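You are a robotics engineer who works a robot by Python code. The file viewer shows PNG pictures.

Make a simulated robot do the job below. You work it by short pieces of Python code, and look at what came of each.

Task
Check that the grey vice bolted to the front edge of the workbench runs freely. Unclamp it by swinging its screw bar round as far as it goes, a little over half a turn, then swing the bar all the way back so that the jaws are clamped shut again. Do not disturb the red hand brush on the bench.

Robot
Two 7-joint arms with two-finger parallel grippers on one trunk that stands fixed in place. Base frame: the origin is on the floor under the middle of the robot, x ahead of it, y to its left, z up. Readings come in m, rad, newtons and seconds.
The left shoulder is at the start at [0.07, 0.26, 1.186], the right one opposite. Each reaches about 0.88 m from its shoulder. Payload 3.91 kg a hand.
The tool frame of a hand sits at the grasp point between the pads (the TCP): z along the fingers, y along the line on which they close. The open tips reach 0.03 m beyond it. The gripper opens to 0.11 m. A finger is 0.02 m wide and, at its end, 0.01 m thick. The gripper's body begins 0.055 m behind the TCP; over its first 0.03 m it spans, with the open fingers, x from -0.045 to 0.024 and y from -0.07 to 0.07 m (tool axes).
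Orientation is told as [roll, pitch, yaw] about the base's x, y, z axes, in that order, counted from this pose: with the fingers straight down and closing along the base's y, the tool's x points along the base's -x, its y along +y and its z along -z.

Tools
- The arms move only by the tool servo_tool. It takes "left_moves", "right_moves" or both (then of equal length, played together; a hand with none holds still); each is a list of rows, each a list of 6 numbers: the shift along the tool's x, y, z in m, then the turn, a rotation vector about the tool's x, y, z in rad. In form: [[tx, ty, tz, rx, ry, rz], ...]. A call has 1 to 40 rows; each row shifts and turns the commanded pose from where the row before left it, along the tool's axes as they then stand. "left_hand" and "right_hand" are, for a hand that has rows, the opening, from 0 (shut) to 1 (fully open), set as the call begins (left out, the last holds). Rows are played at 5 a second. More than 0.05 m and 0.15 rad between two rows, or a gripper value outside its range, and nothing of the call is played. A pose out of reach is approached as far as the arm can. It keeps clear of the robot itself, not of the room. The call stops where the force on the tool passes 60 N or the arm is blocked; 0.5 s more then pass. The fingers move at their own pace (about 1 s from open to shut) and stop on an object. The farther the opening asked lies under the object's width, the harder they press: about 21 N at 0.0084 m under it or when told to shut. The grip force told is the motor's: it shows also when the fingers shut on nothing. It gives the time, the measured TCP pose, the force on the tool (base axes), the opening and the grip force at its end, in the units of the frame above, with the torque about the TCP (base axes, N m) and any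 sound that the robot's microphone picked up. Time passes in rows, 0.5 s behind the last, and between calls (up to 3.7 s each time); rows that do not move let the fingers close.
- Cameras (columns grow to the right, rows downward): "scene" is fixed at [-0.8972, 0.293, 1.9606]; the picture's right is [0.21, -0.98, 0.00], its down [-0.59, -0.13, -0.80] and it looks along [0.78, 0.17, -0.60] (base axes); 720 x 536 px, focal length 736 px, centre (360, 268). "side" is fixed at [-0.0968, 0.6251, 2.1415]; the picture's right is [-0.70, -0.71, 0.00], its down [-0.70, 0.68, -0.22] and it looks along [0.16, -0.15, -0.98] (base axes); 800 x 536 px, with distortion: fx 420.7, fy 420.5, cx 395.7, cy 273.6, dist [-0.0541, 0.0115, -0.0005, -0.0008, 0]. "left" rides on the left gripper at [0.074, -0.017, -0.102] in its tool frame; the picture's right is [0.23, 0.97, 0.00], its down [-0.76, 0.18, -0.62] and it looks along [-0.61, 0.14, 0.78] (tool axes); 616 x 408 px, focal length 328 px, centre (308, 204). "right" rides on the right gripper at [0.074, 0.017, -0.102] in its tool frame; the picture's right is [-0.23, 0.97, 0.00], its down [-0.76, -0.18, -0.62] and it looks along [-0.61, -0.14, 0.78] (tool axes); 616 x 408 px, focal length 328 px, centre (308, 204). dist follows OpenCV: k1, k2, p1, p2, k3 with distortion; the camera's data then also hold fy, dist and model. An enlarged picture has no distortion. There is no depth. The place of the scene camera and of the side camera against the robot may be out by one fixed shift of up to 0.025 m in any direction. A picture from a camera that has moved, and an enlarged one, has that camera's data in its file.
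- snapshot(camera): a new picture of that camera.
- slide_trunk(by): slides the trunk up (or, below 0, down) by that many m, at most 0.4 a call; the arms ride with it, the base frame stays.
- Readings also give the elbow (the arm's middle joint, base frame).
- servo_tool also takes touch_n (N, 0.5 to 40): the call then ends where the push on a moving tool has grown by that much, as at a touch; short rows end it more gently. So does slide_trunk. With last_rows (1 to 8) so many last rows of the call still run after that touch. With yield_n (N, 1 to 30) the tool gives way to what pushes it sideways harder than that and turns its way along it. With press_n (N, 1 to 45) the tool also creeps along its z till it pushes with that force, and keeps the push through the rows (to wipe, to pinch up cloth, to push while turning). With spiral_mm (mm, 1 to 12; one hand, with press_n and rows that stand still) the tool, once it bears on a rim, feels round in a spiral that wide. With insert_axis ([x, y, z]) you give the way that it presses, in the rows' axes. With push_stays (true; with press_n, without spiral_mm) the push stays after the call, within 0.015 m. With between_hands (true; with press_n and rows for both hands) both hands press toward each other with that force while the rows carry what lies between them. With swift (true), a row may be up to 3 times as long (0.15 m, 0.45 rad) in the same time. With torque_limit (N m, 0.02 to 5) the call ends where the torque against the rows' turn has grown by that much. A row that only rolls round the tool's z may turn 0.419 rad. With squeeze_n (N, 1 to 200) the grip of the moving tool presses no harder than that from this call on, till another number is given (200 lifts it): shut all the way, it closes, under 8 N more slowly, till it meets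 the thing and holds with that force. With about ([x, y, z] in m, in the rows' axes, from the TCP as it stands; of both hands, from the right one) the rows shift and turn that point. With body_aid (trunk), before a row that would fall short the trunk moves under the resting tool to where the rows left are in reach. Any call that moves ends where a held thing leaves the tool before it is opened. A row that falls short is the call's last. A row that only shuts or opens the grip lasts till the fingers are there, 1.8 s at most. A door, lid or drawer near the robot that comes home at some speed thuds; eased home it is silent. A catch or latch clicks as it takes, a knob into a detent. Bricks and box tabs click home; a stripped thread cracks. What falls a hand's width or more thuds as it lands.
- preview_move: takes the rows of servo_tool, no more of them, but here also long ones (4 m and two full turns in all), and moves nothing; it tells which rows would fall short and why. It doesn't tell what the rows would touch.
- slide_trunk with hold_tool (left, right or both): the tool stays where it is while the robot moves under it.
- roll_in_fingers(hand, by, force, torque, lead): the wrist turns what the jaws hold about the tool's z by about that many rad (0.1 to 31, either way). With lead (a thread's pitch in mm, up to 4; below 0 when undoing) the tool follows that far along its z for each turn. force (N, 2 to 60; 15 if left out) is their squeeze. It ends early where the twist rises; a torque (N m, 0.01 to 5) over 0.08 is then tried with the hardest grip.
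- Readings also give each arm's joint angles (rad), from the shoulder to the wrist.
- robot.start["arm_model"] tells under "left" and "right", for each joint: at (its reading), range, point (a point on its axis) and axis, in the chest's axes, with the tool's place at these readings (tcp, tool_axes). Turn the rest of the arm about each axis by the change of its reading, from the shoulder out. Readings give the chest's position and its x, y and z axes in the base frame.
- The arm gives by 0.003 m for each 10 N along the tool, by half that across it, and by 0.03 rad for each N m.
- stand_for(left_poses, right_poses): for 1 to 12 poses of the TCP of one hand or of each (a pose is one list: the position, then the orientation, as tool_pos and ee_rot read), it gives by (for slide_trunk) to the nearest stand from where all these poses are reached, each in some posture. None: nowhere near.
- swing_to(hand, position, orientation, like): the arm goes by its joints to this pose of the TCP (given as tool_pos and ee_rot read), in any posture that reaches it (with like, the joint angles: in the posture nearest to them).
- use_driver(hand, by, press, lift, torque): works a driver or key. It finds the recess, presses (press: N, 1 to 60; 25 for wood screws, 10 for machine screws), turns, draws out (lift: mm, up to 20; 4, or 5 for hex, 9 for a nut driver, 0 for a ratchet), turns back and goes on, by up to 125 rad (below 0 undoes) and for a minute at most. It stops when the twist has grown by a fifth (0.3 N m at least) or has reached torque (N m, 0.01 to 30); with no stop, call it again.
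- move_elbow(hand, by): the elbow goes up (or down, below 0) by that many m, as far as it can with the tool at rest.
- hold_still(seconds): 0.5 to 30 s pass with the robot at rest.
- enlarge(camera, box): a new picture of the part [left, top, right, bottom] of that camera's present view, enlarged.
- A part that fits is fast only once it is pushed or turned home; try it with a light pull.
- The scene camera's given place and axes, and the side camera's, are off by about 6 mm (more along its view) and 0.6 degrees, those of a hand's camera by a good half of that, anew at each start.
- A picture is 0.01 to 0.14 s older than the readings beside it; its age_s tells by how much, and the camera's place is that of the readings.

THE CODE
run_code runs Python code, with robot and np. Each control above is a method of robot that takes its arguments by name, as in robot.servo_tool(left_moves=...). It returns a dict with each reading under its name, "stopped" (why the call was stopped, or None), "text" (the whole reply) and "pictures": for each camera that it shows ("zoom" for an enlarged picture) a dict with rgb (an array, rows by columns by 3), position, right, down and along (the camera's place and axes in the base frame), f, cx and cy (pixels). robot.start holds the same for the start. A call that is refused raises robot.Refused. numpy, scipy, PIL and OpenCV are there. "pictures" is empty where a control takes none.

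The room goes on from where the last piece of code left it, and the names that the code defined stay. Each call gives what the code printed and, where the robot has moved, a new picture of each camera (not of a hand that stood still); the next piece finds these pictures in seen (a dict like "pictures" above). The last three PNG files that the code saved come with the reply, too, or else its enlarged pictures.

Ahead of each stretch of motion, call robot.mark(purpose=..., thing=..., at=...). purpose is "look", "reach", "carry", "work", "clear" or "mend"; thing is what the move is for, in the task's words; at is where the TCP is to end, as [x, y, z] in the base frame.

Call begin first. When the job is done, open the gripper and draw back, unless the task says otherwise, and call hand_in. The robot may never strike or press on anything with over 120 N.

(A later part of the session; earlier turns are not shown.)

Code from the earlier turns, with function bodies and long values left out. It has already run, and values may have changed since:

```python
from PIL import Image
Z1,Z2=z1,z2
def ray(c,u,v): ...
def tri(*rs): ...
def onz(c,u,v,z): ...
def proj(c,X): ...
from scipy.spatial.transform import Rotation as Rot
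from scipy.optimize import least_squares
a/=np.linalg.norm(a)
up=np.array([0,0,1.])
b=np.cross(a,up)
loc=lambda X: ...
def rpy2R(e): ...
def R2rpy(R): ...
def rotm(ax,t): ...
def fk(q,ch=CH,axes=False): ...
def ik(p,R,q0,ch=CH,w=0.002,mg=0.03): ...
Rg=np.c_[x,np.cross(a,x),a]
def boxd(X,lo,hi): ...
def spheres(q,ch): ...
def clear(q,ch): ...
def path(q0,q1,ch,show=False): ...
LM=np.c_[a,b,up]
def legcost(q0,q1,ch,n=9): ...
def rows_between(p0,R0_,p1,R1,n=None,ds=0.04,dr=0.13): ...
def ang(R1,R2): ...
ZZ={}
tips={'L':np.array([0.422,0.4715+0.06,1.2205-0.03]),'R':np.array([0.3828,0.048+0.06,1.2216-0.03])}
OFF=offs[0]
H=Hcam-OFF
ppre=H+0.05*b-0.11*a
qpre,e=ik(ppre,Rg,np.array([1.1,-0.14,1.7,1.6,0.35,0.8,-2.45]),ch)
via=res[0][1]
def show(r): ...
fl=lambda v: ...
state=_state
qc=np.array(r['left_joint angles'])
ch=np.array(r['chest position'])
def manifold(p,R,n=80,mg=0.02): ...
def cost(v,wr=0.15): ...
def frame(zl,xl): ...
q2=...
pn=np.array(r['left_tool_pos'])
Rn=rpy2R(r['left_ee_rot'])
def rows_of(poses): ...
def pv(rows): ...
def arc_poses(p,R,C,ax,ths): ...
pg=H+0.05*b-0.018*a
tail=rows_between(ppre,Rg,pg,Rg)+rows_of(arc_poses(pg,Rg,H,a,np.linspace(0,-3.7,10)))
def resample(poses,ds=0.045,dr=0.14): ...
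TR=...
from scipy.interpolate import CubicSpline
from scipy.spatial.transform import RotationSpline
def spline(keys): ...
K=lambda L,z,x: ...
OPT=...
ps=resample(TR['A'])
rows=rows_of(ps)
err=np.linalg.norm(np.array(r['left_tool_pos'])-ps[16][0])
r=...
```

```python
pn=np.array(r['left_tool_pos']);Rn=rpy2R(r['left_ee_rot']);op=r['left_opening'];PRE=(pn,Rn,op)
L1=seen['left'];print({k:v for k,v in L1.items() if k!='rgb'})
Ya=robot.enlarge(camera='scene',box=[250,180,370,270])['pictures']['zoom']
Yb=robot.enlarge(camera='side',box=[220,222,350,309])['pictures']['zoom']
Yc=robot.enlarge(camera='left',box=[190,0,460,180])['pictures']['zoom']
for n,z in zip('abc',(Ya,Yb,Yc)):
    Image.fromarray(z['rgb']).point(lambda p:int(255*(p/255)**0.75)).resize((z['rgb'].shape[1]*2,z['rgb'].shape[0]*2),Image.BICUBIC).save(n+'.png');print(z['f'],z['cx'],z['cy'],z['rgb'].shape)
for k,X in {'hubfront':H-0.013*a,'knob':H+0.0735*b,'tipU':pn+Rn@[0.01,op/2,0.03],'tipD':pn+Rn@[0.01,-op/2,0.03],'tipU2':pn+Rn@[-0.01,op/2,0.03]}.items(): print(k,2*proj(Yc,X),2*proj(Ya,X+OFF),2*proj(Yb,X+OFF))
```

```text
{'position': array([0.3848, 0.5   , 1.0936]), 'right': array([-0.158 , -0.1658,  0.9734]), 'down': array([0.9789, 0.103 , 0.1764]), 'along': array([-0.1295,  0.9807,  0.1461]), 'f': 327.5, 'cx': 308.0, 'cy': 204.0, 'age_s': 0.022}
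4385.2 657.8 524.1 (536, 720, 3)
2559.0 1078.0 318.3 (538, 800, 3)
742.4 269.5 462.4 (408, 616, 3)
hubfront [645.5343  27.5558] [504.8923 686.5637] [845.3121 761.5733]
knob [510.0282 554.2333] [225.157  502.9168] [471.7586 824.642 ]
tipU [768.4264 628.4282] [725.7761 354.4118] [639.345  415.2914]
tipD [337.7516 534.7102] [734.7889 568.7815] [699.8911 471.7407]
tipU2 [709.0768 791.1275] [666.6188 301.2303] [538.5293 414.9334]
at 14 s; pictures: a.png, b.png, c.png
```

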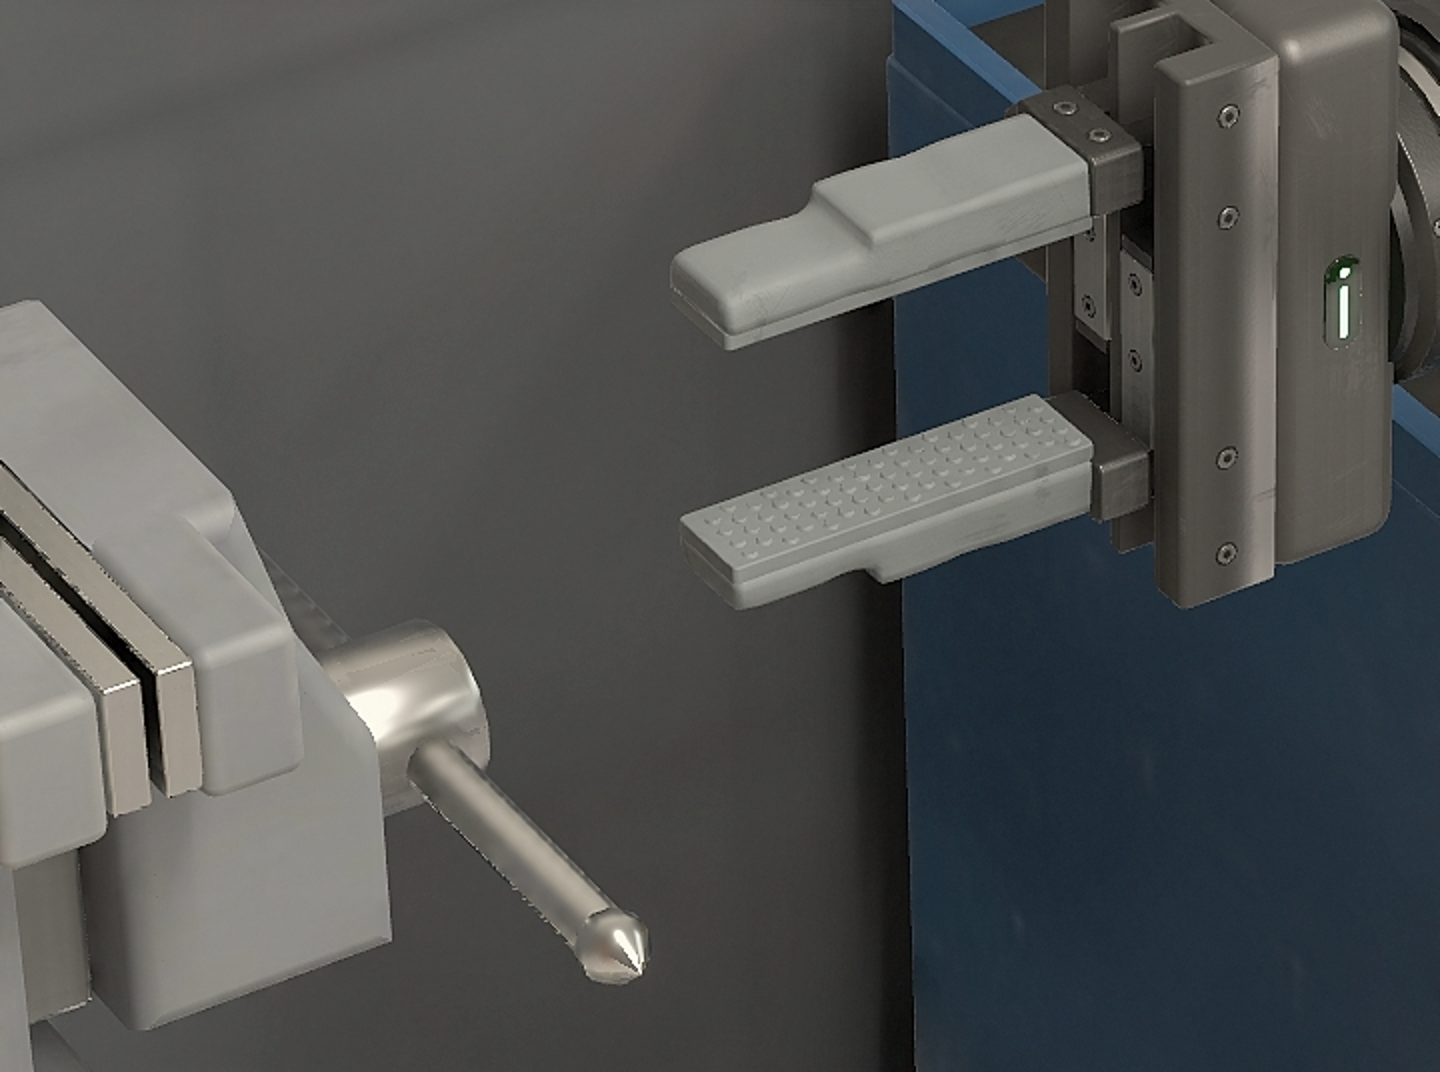

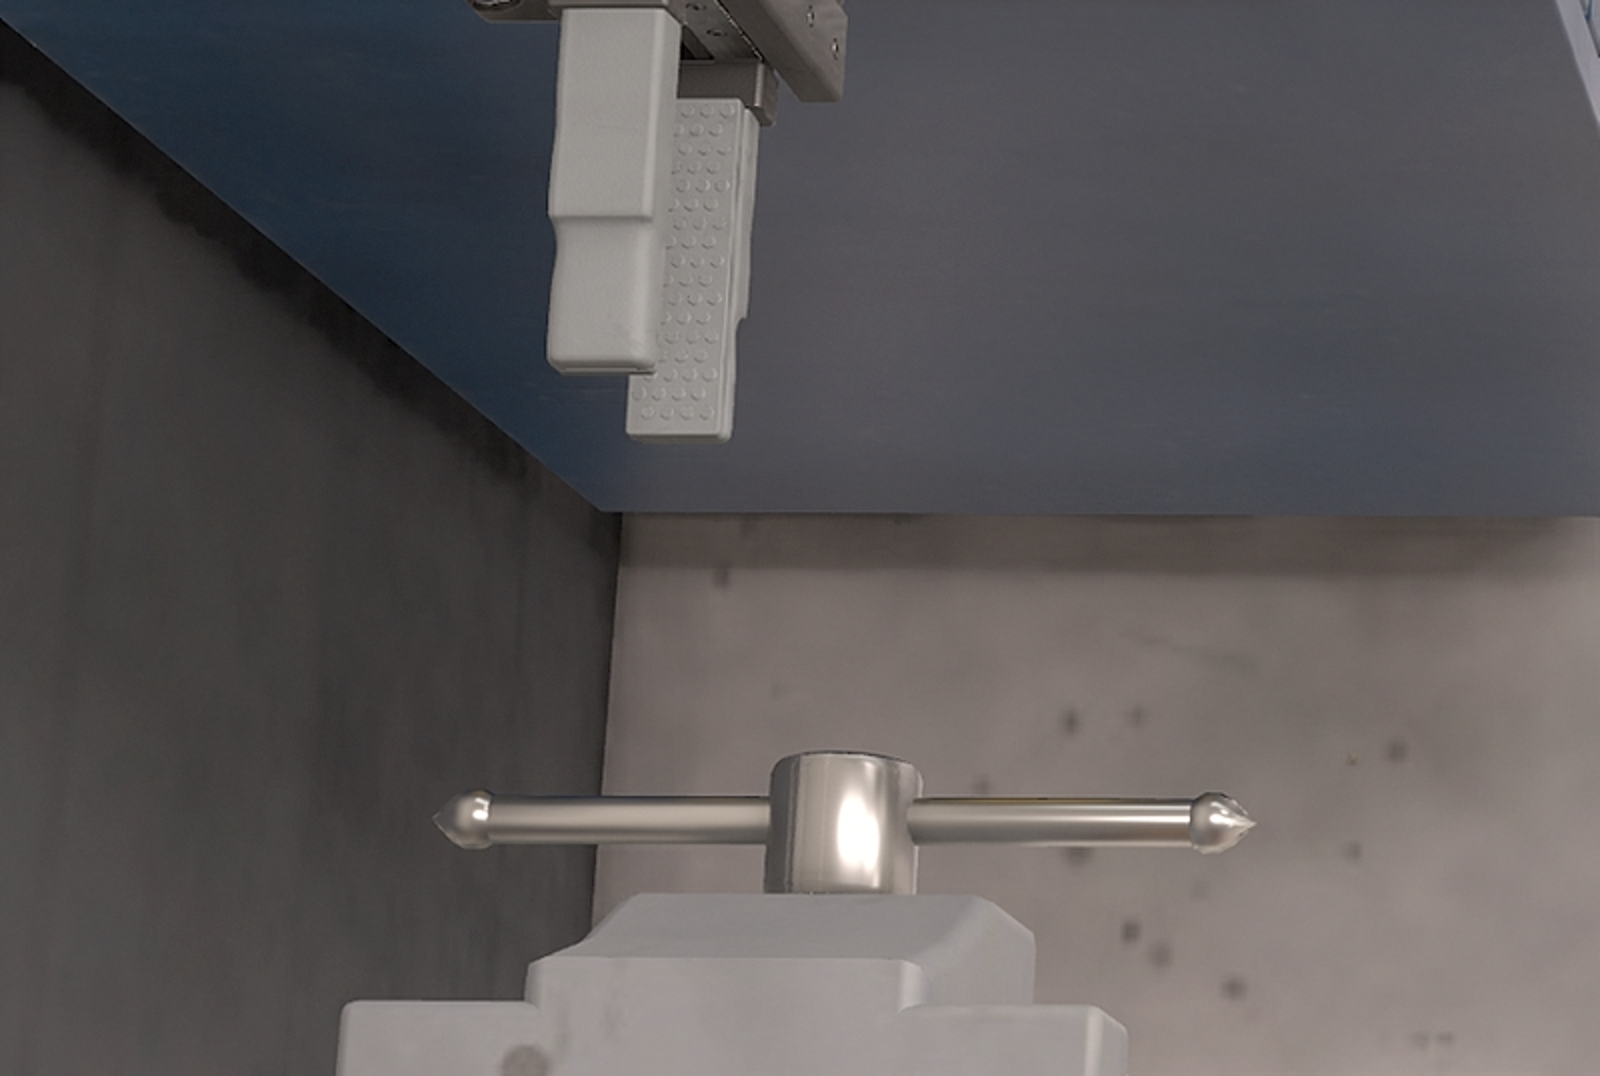

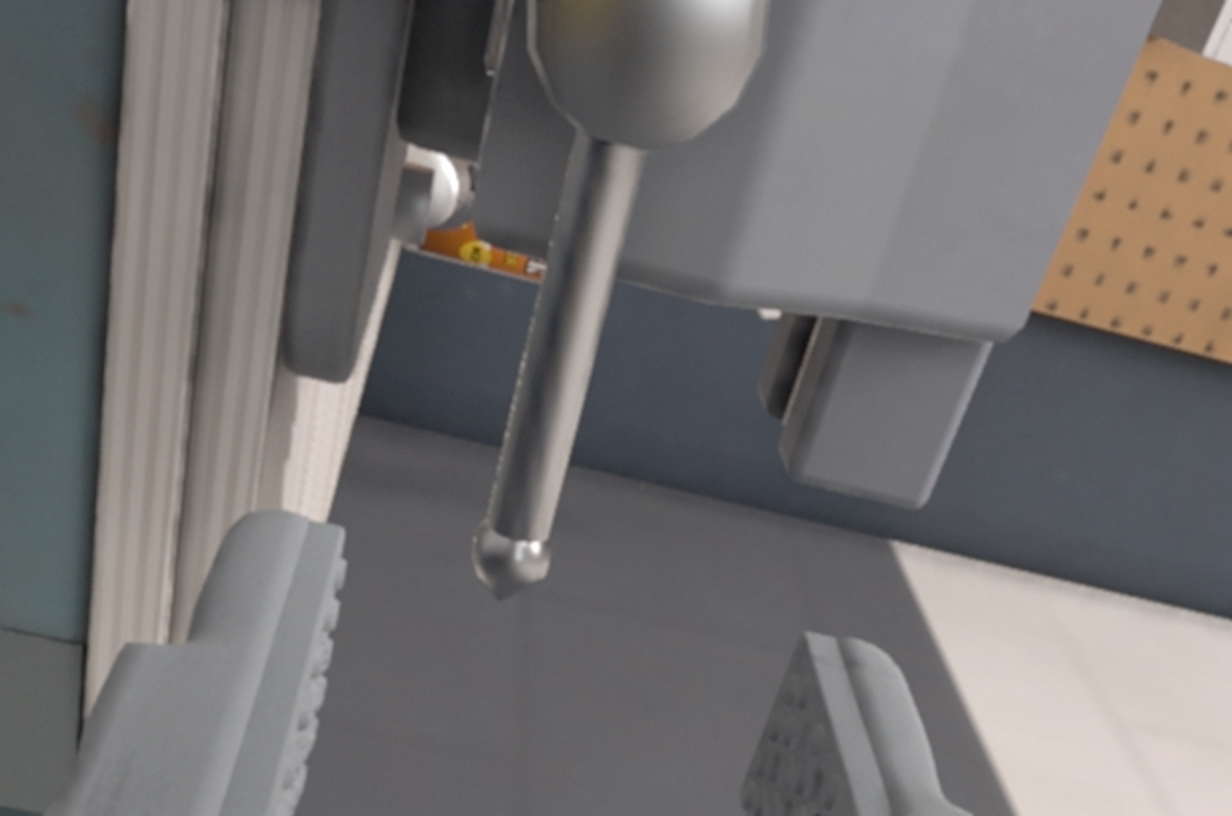

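```python
cams={'a':Ya,'b':Yb,'c':Yc}
fobs=[('a',1,1,729,349),('a',1,-1,735,570),('a',-1,-1,680,519),('a',-1,1,672,298),('b',1,-1,732,433),('b',-1,-1,626,432),('b',1,1,661,373),('c',1,1,806,632),('c',-1,1,742,797),('c',1,-1,344,527)]
bobs=[('a','k',-1,612,946),('b','k',-1,1219,823),('a','t',-1,640,971),('b','t',-1,1256,823),('b','k',1,470,820),('c','k',1,511,556),('b','t',1,432,819),('c','t',1,501,599)]
rim=[(527,45),(548,100),(590,137),(645,149),(692,139),(735,103),(762,50)]
def adj(c,d):
    T=Rot.from_rotvec(d[3:]).as_matrix();o=dict(c);o['position']=c['position']+d[:3]
    for k in('right','down','along'):o[k]=T@c[k]
    return o
def model(x):
    Hh=x[:3];aa=rotm(up,x[3])@a;bb=rotm(aa,-x[4])@np.cross(aa,up);return Hh,aa,bb
def resid(x,pr=False):
    Hh,aa,bb=model(x);lk,lt,hr,hf,fo,fw,fz=x[5:12];sh=x[12:15]
    D={'a':x[15:21]+np.r_[sh,0,0,0],'b':x[21:27]+np.r_[sh,0,0,0],'c':x[27:33]}
    C={k:adj(cams[k],D[k]) for k in cams};o=[]
    for k,sx,sy,u,v in fobs:o+=list((2*proj(C[k],pn+Rn@[sx*fw,sy*fo,fz])-[u,v])/3)
    for k,t,s,u,v in bobs:o+=list((2*proj(C[k],Hh+s*bb*(lk if t=='k' else lt))-[u,v])/2.5)
    for u,v in rim:
        p,d=ray(C['c'],u/2,v/2);F=Hh-hf*aa;X=p+d*((F-p)@aa)/(d@aa);o.append((np.linalg.norm(X-F)-hr)/0.0005)
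    # earlier finger tips, long baseline
    for k,(u,v) in {'L':((294,251),(432,319)),'R':((301,258),(427,316))}.items():
        X=tips[k]+[-0.009,0,0]
        o+=list((proj(adj(ZZ[k,'scene'],D['a']),X)-u)/5)+list((proj(adj(ZZ[k,'side'],D['b']),X)-v)/5)
    # jaw edge is level and square to the screw
    e=onz(adj(Z2,D['b']),134,340,1.19)-onz(adj(Z2,D['b']),516,342,1.19);o.append((e@aa)/0.0005)
    if pr:print(np.round(o,1))
    o+=[(hr-0.0148)/0.0007,(hf-0.012)/0.002,(fo-op/2)/0.0015,(fw-0.01)/0.001,(fz-0.03)/0.001]+list(sh/0.015)
    sg=np.r_[[0.006]*3,[0.01]*3]
    return np.r_[o,x[15:21]/sg,x[21:27]/sg,x[27:33]/sg/0.55]
x0=np.r_[H,0,0,0.0735,0.081,0.0148,0.012,op/2,0.01,0.03,-OFF,np.zeros(18)]
s=least_squares(resid,x0,x_scale=0.01);resid(s.x,True);cov=np.linalg.inv(s.jac.T@s.jac);XF=s.x
print(s.x[:12],np.sqrt(np.diag(cov))[:12],s.x[12:]);H2,a2,b2=model(s.x);print(loc(H2),a2,b2)
DA=s.x[15:21]+np.r_[s.x[12:15],0,0,0];DB=s.x[21:27]+np.r_[s.x[12:15],0,0,0]
X,e=tri(ray(adj(Ya,DA),376/2,742/2),ray(adj(Yb,DB),1034/2,938/2));print('corner?',loc(X)-loc(H2),e)
for uv in((390,940),(376,742)):
    p,d=ray(adj(Ya,DA),uv[0]/2,uv[1]/2)
    for w in (0.034,0.037):
        X=p+d*(-w-(p-H2)@b2)/(d@b2);print('face',loc(X)-loc(H2))
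```

```text
[ 0.1  0.3  0.8  0.2 -0.3 -0.8 -0.6 -0.4 -2.4 -0.1  1.2  0.2  0.1 -0.3
  0.1 -1.  -0.1  0.1 -0.3  0.4  0.8  0.4 -0.2 -0.  -0.7  0.1  0.3  0.
  0.3 -0.1  0.  -0.2  0.2  0.2 -0.2  0.2  0.5  0.4 -0.3 -0.8 -0.2 -0.
  0.1  0.1  0.6  0.7 -0.  -0.2 -0.   0.4 -0.  -0. ]
[ 0.2435  0.6749  1.1118 -0.0037 -0.0003  0.0765  0.0844  0.0146  0.0107
  0.0229  0.0102  0.0298] [0.0009 0.0007 0.0005 0.0039 0.0059 0.0005 0.0005 0.0003 0.0018 0.0002
 0.0002 0.0009] [ 0.0002 -0.0111 -0.0088 -0.002  -0.0021 -0.0027 -0.004  -0.002  -0.004
  0.0021  0.0003  0.0013  0.0051 -0.0118  0.     -0.0012  0.0033 -0.0017
  0.0003  0.0006 -0.0038]
[ 0.0098  0.0026 -0.0008] [-0.7095  0.7047  0.    ] [ 0.7047  0.7095 -0.0003]
corner? [ 0.0283 -0.0489  0.0344] [0.0018, 0.0018]
face [ 0.0191 -0.0339 -0.0174]
face [ 0.0206 -0.0369 -0.0149]
face [ 0.019  -0.0339  0.0223]
face [ 0.0205 -0.0369  0.0246]
at 14 s; pictures: none, as the robot has not moved
```

```python
H=H2.copy();a=a2.copy();b=np.cross(a,up);LM=np.c_[a,b,up];Rg=np.c_[-b,np.cross(a,-b),a]
RG=0.056;pg=H+RG*b-0.017*a
rows=rows_between(pn,Rn,pg,Rg,n=7)
print(pv(rows+rows_of(arc_poses(pg,Rg,H,a,np.linspace(0,-3.7,14)))+rows_of(arc_poses(pg,Rg,H,a,np.linspace(-3.7,0.15,14))))['text'])
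robot.mark(purpose='reach',thing='screw bar of the grey vice',at=fl(pg))
r=robot.servo_tool(left_moves=rows);show(r);print(loc(np.array(r['left_tool_pos'])))
def views(hand=True):
    A=robot.enlarge(camera='scene',box=[225,185,355,282])['pictures']['zoom']
    B=robot.enlarge(camera='side',box=[222,250,352,337])['pictures']['zoom']
    W=Image.new('RGB',(1520,538));W.paste(Image.fromarray(A['rgb']),(0,0));W.paste(Image.fromarray(B['rgb']),(720,0));W.point(lambda p:int(255*(p/255)**0.8)).save('v.png');return A,B
A,B=views()
Lc=adj(r['pictures']['left'],XF[27:33]);print(proj(Lc,H+0.0765*b),proj(Lc,H+0.03*b))
```

```text
every row is in reach
stopped None t 16.1
  left_tool_pos [0.2955, 0.7019, 1.1131]
  left_ee_rot [1.564, 0.007, 0.785]
  left_force [-0.1, 0.3, 0.5]
  left_wrist_torque [-0.01, -0.01, 0.01]
  left_opening 0.0435
  left_grasp_force 0.0
  left_joint angles [0.812, 0.033, 1.161, 1.389, 1.103, 0.599, -2.053]
  left_elbow [0.3488, 0.3025, 1.1334]
  chest position [0.0007, -0.0003, 1.3847]
[-0.0179  0.0558  0.0013]
Traceback (most recent call last):
  File "code24", line 12, in <module>
    Lc=adj(r['pictures']['left'],XF[27:33]);print(proj(Lc,H+0.0765*b),proj(Lc,H+0.03*b))
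           ~~~~~~~~~~~~~^^^^^^^^
KeyError: 'left'
at 16 s; pictures: scene, left, side, v.png
```

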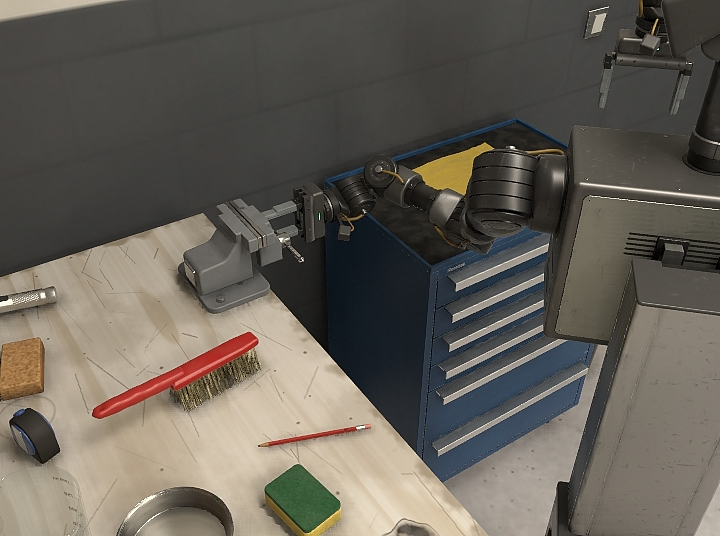

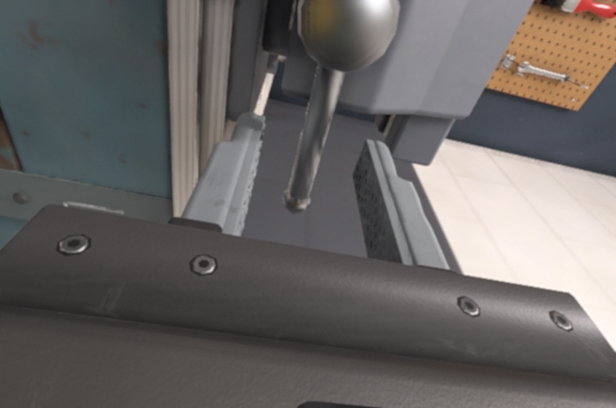

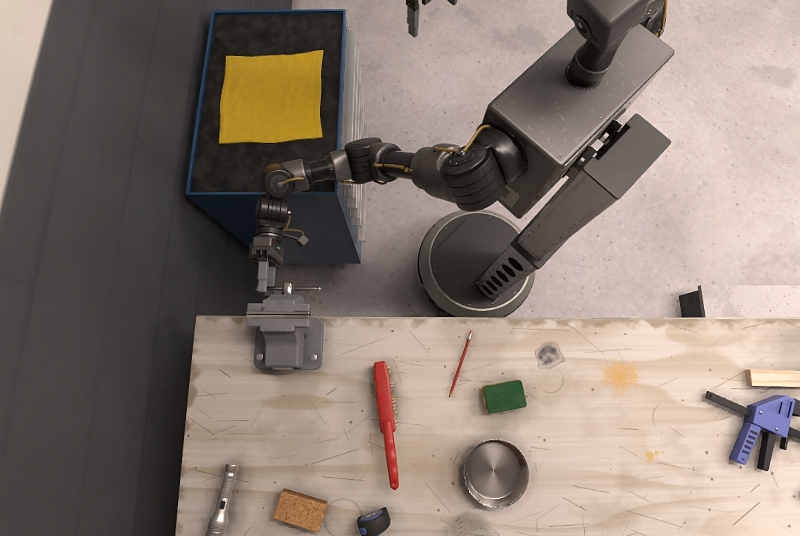

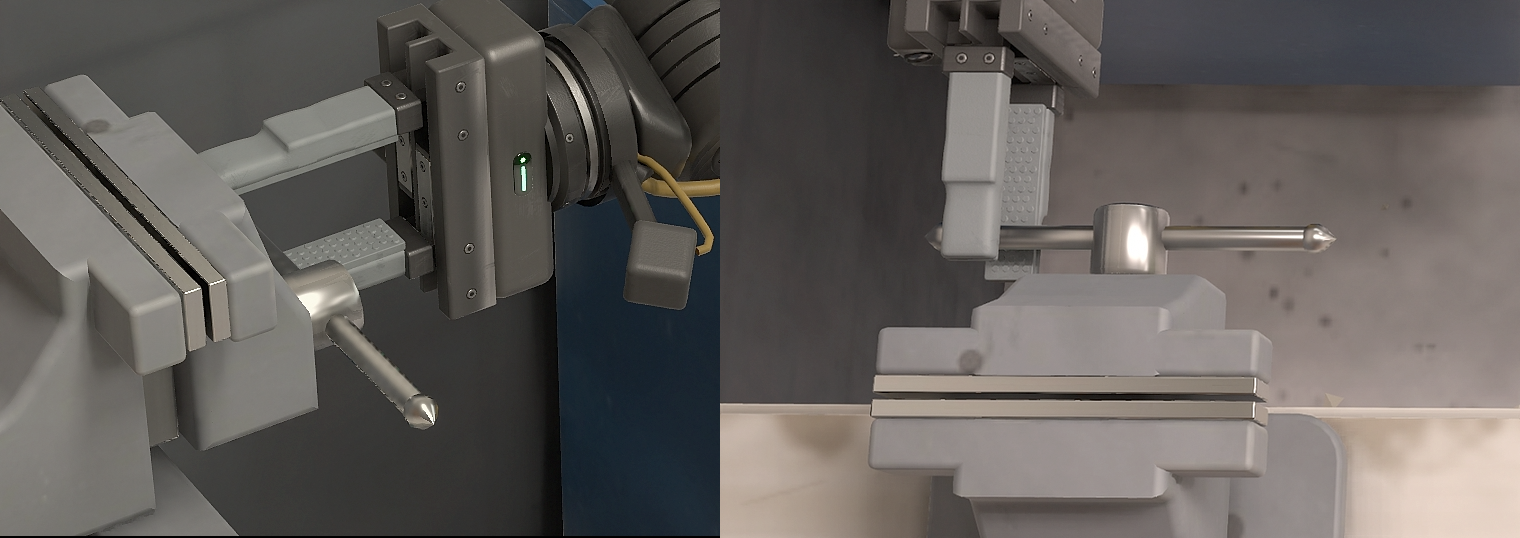

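```python
Lc=adj(seen['left'],XF[27:33]);print(proj(Lc,H+0.0765*b),'seen (297,201)',proj(Lc,H-0.0107*a),'seen (350,26)')
Bc=adj(B,DB);pn=np.array(r['left_tool_pos']);Rn=rpy2R(r['left_ee_rot'])
print(proj(Bc,pn+Rn@[-0.0102,-0.0229,0.0298]),'seen (266,278)',proj(Bc,pn+Rn@[0.0102,0.0229,0.0298]),'seen (281,259)')
def brief(r):
    p=np.array(r['left_tool_pos']);R=rpy2R(r['left_ee_rot']);F=np.array(r['left_force']);T=np.array(r['left_wrist_torque']);L=loc(p)
    thp=np.arctan2(L[2],L[1]);xl=-R[:,0]@LM;thr=np.arctan2(xl[2],xl[1])
    f=lambda t:t+2*np.pi if t<-1.2 else t
    print(f"t {r['time_s']} stop {r['stopped']} ang pos {f(thp):.3f} rot {f(thr):.3f} r {np.hypot(L[1],L[2]):.4f} a {L[0]:.4f} Ftool {(R.T@F).round(1)} Ttool {(R.T@T).round(2)} Taxis {(T+np.cross(p-H,F))@a:.3f} open {r['left_opening']} grip {r['left_grasp_force']} q {r['left_joint angles']} elbow {loc(np.array(r['left_elbow'])).round(2)}")
    ex={k:v for k,v in r.items() if k not in robot.start}
    if ex:print(ex)
    return f(thp),f(thr)
if np.linalg.norm(proj(Lc,H+0.0765*b)-[297,201])<6:
    robot.mark(purpose='reach',thing='screw bar of the grey vice',at=fl(pg))
    r=robot.servo_tool(left_moves=[[0]*6],left_hand=0.0);brief(r)
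```

```text
[297.8492 199.6664] seen (297,201) [349.4352  21.7634] seen (350,26)
[264.1161 275.3324] seen (266,278) [277.6434 256.1533] seen (281,259)
t 17.1 stop None ang pos -0.011 rot -0.004 r 0.0544 a -0.0184 Ftool [ 2.7 -2.3 -0.5] Ttool [ 0.06 -0.08 -0.19] Taxis -0.064 open 0.0098 grip 20.8 q [0.812, 0.03, 1.164, 1.388, 1.103, 0.597, -2.046] elbow [-0.34 -0.19  0.02]
{'left_mean force': [-0.62, -0.53, -1.18], 'right_mean force': [-0.13, -0.18, 0.03], "left joints allow a turn about the tool's z of": [1.047, -6.109]}
at 17 s; pictures: scene, left, side
```

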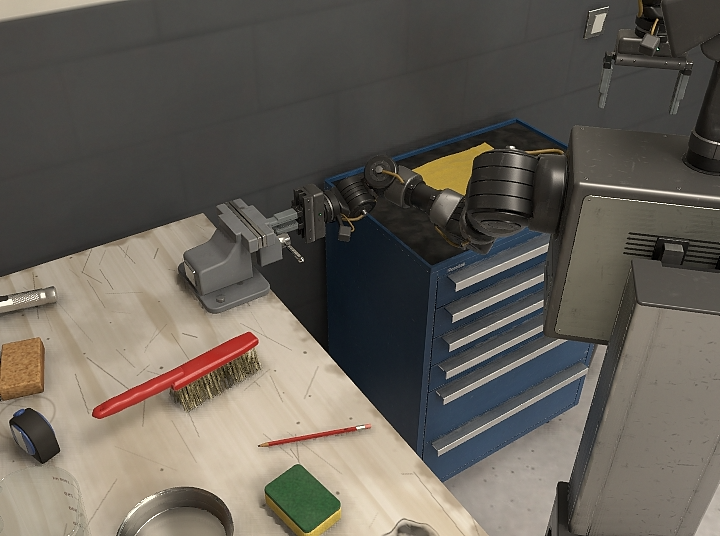

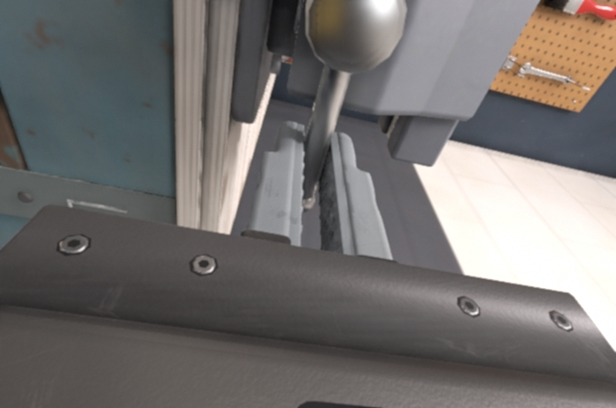

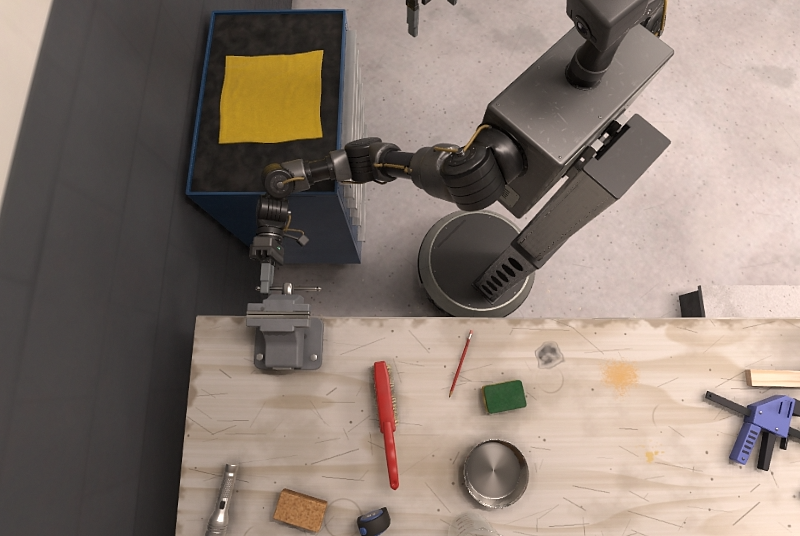

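```python
def apply(pose,rows):
    p,R=pose[0].copy(),pose[1].copy()
    for w in rows: p=p+R@np.array(w[:3]);R=R@Rot.from_rotvec(w[3:]).as_matrix()
    return p,R
CMD=apply(ps[-1],rows);print(loc(CMD[0]),R2rpy(CMD[1]))
def barpose(th): return arc_poses(pg,Rg,H,a,[-th])[0]
def turn(t0,t1,step,**kw):
    global CMD,r
    n=int(np.ceil(abs(t1-t0)/step-1e-6));poses=[CMD]+[barpose(t) for t in np.linspace(t0,t1,n+1)[1:]]
    r=robot.servo_tool(left_moves=rows_of(poses),**kw);CMD=poses[-1]
    return brief(r)
robot.mark(purpose='work',thing='screw bar of the grey vice',at=fl(barpose(3.3)[0]))
th=turn(0,0.4,0.08,touch_n=15)
if r['stopped'] is None and abs(th[0]-0.4)<0.08 and np.linalg.norm(r['left_force'])<15:
    th=turn(0.4,1.6,0.085,touch_n=15)
else: print(r['text'])
A,B=views()
```

```text
[-0.0182  0.0561  0.0014] [1.5656 0.001  0.7893]
t 18.4 stop stopped in row 4 (left hand): the force on the tool changed by as much as was asked; the commanded pose now lies on the row's line, as far along as the tool got ang pos 0.013 rot 0.110 r 0.0549 a -0.0193 Ftool [-3.1 -0.   0.9] Ttool [ 0.08 -0.04  0.34] Taxis 0.325 open 0.0123 grip 21.3 q [0.817, 0.019, 1.176, 1.412, 1.082, 0.588, -1.951] elbow [-0.34 -0.19  0.02]
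{"left joints allow a turn about the tool's z of": [1.222, -5.934], 'stopped in row 4 (left hand)': "the force on the tool changed by as much as was asked; the commanded pose now lies on the row's line, as far along as the tool got"}
time_s: 18.4
left_tool_pos: [0.2958, 0.7003, 1.1125]
left_ee_rot: [1.552, -0.11, 0.784]
left_force: [1.5, 2.8, 0.3]
left_wrist_torque: [-0.29, 0.19, -0.05]
left_opening: 0.0123
left_grasp_force: 21.3
left_joint angles: [0.817, 0.019, 1.176, 1.412, 1.082, 0.588, -1.951]
left_elbow: [0.3549, 0.2989, 1.1358]
right_tool_pos: [0.3847, 0.0504, 1.4199]
right_ee_rot: [-0.002, 0.001, 0.002]
right_force: [0.1, -0.4, 0.0]
right_wrist_torque: [0.0, 0.0, -0.04]
right_opening: 0.1099
right_grasp_force: 0.1
right_joint angles: [2.709, -0.115, -2.039, 1.709, -0.682, 1.026, -2.672]
right_elbow: [0.2394, -0.1864, 1.7202]
left joints allow a turn about the tool's z of: [1.222, -5.934]
trunk travel left (down, up): [-0.895, 0.045]
chest position: [0.0007, 0.002, 1.3857]
chest axes: [[1.0, 0.0, -0.0011], [0.0, 1.0, -0.0016], [0.0011, 0.0016, 1.0]]
stopped in row 4 (left hand): the force on the tool changed by as much as was asked; the commanded pose now lies on the row's line, as far along as the tool got
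at 18 s; pictures: scene, left, side, v.png
```

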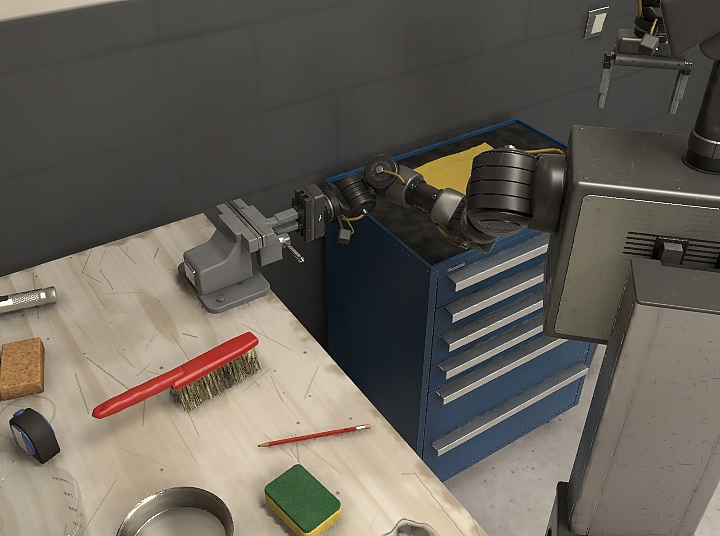

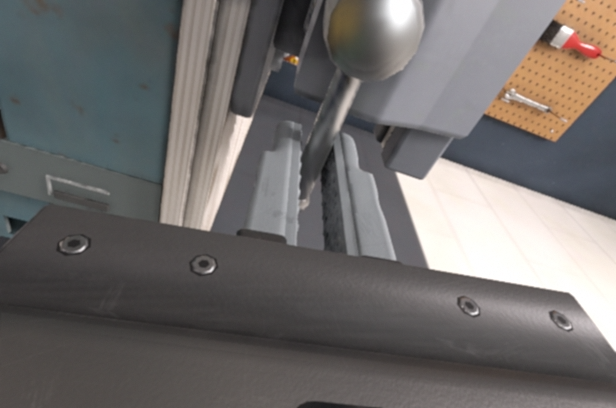

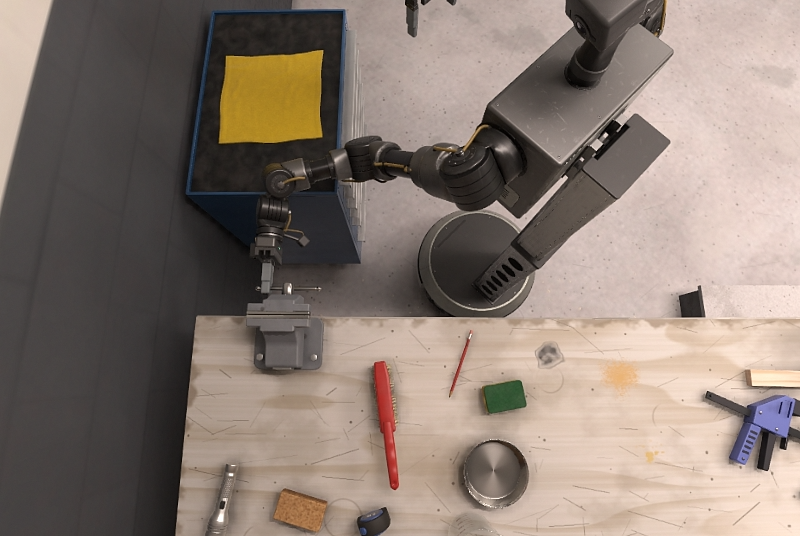

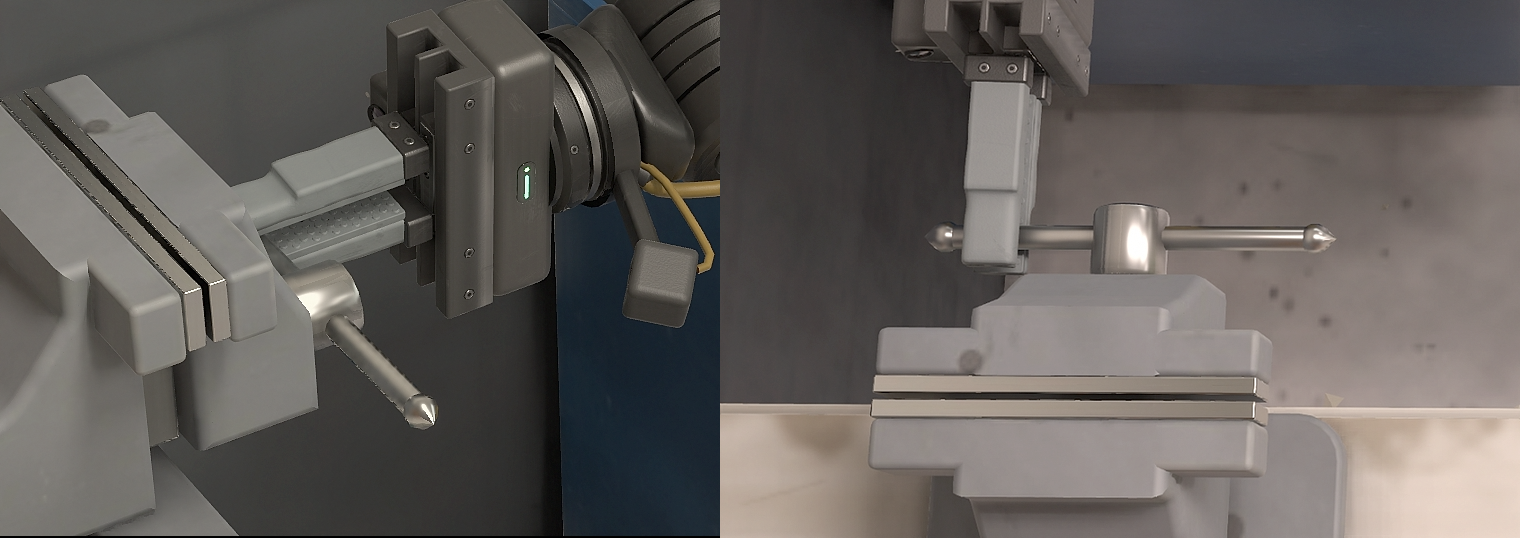

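```python
CMD=(np.array(r['left_tool_pos']),rpy2R(r['left_ee_rot'])@rotm(up,-0.01))
A0,B0=A,B
robot.mark(purpose='work',thing='screw bar of the grey vice',at=fl(barpose(-0.24)[0]))
th=turn(0.06,-0.24,0.06,touch_n=12)
A,B=views()
```

```text
t 19.9 stop None ang pos -0.235 rot -0.224 r 0.0558 a -0.0182 Ftool [-2.4  0.7 -3.3] Ttool [ 0.02 -0.22 -0.23] Taxis -0.269 open 0.0097 grip 21.1 q [0.784, 0.045, 1.141, 1.337, 1.157, 0.597, -2.196] elbow [-0.33 -0.19  0.02]
{"left joints allow a turn about the tool's z of": [0.873, -6.283]}
at 20 s; pictures: scene, left, side, v.png
```

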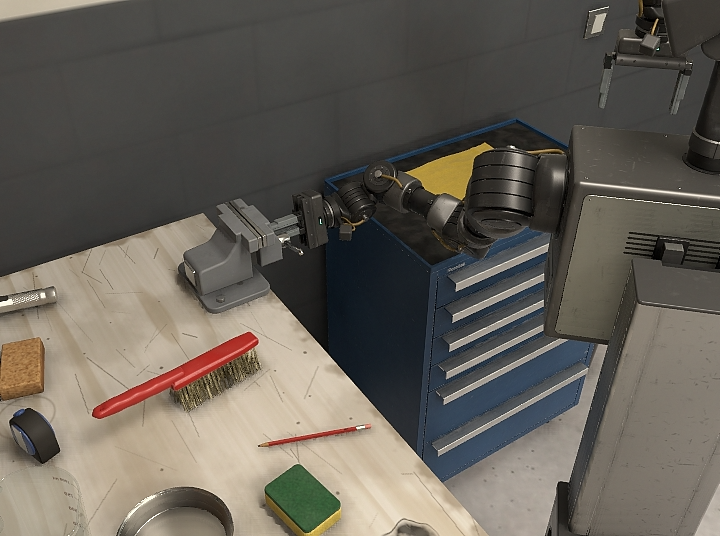

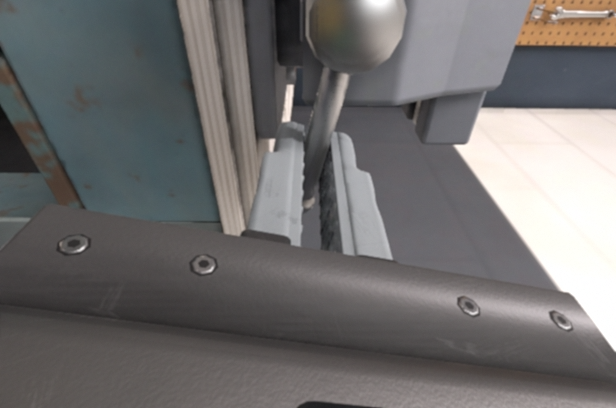

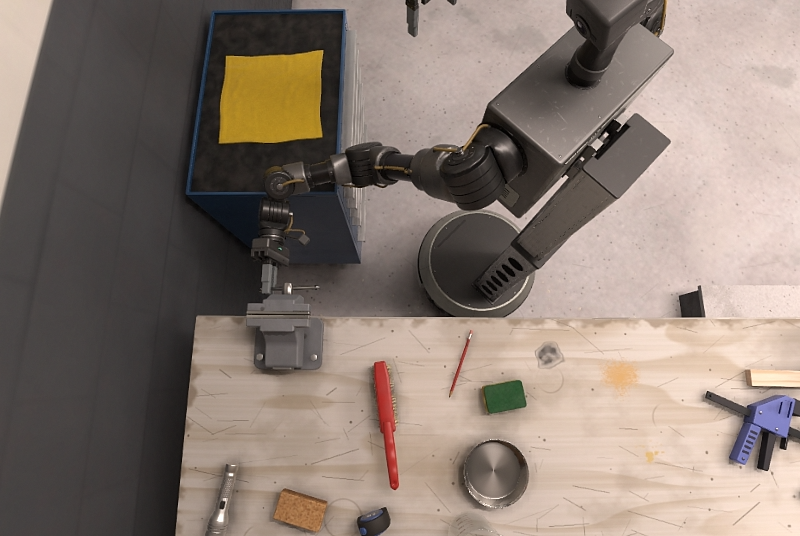

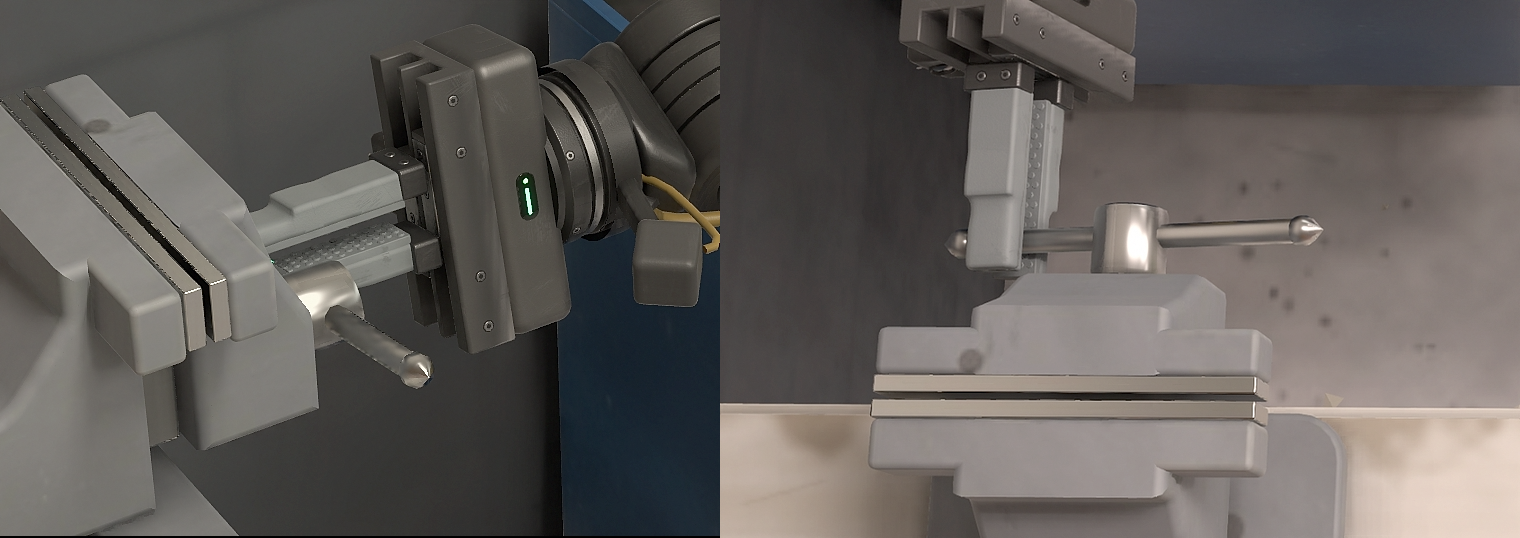

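```python
import cv2
def shift(I0,I1,box):
    g=lambda I:cv2.GaussianBlur(cv2.cvtColor(I['rgb'],cv2.COLOR_RGB2GRAY).astype(np.float32),(0,0),1.2)
    l,t,rr,bb=box;p0=np.gradient(g(I0)[:,l:rr].mean(axis=1));p1=np.gradient(g(I1)[:,l:rr].mean(axis=1));y=np.arange(t,bb)
    ds=np.arange(-40,10,0.05);c=[np.corrcoef(p0[y],np.interp(y+d,np.arange(len(p1)),p1))[0,1] for d in ds]
    return round(float(ds[np.argmax(c)]),2),round(float(max(c)),3)
def jaw(B): print('moving jaw px',shift(B0,B,(170,315,230,385)),shift(B0,B,(470,320,520,385)),'fixed',shift(B0,B,(170,410,230,480)),'(0.38 mm/px)')
jaw(B)
phi0=-0.23+np.pi
def regrip_poses():
    out=[CMD]
    for t in np.linspace(0,1,200)[1:]:
        u=np.clip((t-0.12)/0.76,0,1);u=u*u*(3-2*u)
        d=0.034*np.sin(np.pi/2*min(1,t/0.2,(1-t)/0.2))
        p,R=barpose(-0.24+(phi0+0.24)*u);out.append((p-d*a,R))
    return resample(out,0.014,0.145)
gp=regrip_poses();print(len(gp))
for p,R in gp: L=loc(p);print(round(L[0],3),round(np.arctan2(L[2],L[1]),2),end=' | ')
print();print(pv(rows_of(gp)+rows_of([barpose(t) for t in np.linspace(phi0,-0.7,9)]))['text'])
print(pv(rows_of(gp)+rows_of([barpose(t) for t in np.linspace(phi0,3.4,3)]))['text'])
```

```text
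moving jaw px (-0.5, 0.998) (-0.1, 0.987) fixed (-0.0, 1.0) (0.38 mm/px)
28
-0.017 -0.24 | -0.031 -0.24 | -0.044 -0.24 | -0.051 -0.13 | -0.051 0.01 | -0.051 0.15 | -0.051 0.29 | -0.051 0.43 | -0.051 0.57 | -0.051 0.71 | -0.051 0.85 | -0.051 0.99 | -0.051 1.13 | -0.051 1.27 | -0.051 1.41 | -0.051 1.55 | -0.051 1.69 | -0.051 1.83 | -0.051 1.97 | -0.051 2.11 | -0.051 2.25 | -0.051 2.39 | -0.051 2.53 | -0.051 2.66 | -0.051 2.8 | -0.044 2.91 | -0.031 2.91 | -0.017 2.91 | 
every row is in reach
every row is in reach
at 20 s; pictures: scene, side
```

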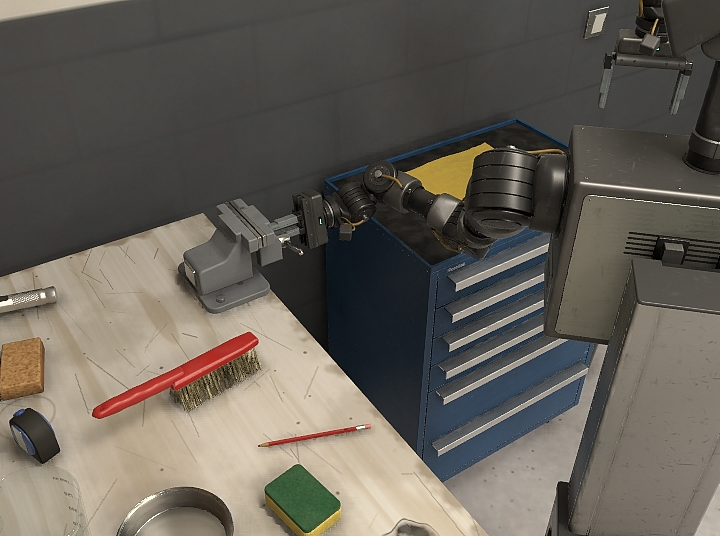

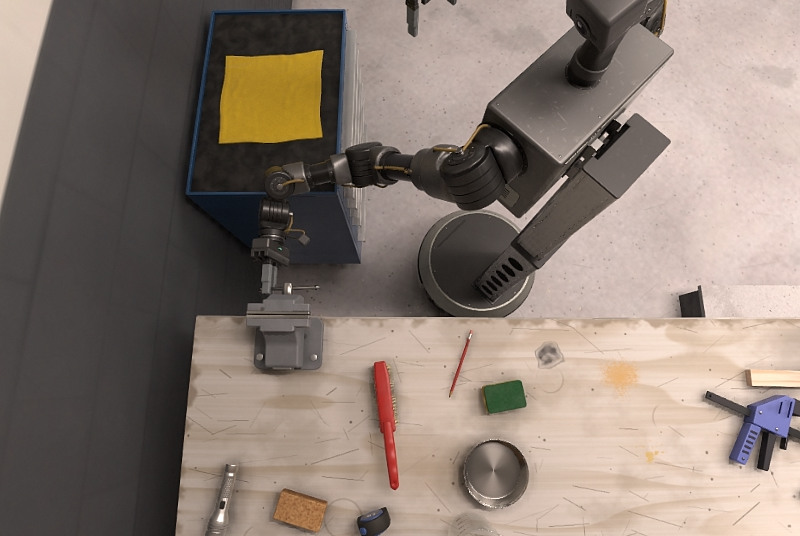

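```python
robot.mark(purpose='reach',thing='screw bar of the grey vice',at=fl(gp[-1][0]))
r=robot.servo_tool(left_moves=[[0]*6],left_hand=0.32);brief(r)
if r['left_opening']>0.025:
    r=robot.servo_tool(left_moves=rows_of(gp));CMD=gp[-1];brief(r)
A,B=views()
```

```text
t 21.4 stop None ang pos -0.253 rot -0.232 r 0.0535 a -0.0167 Ftool [ 0.3 -0.2  0.1] Ttool [-0.01  0.04  0.01] Taxis 0.017 open 0.0351 grip 0.1 q [0.784, 0.049, 1.145, 1.337, 1.161, 0.597, -2.201] elbow [-0.33 -0.19  0.02]
{'left_mean force': [1.05, -0.18, -0.59], 'right_mean force': [0.09, -0.33, 0.05], "left joints allow a turn about the tool's z of": [0.873, -6.283]}
t 27.4 stop None ang pos 2.920 rot 2.923 r 0.0569 a -0.0161 Ftool [-0.2  0.   0.5] Ttool [-0.01  0.    0.01] Taxis 0.004 open 0.0351 grip 0.0 q [0.876, -0.264, 1.497, 1.908, 0.607, 0.532, 0.581] elbow [-0.42 -0.26  0.04]
{"left joints allow a turn about the tool's z of": [3.665, -2.618]}
at 27 s; pictures: scene, left, side, v.png
```

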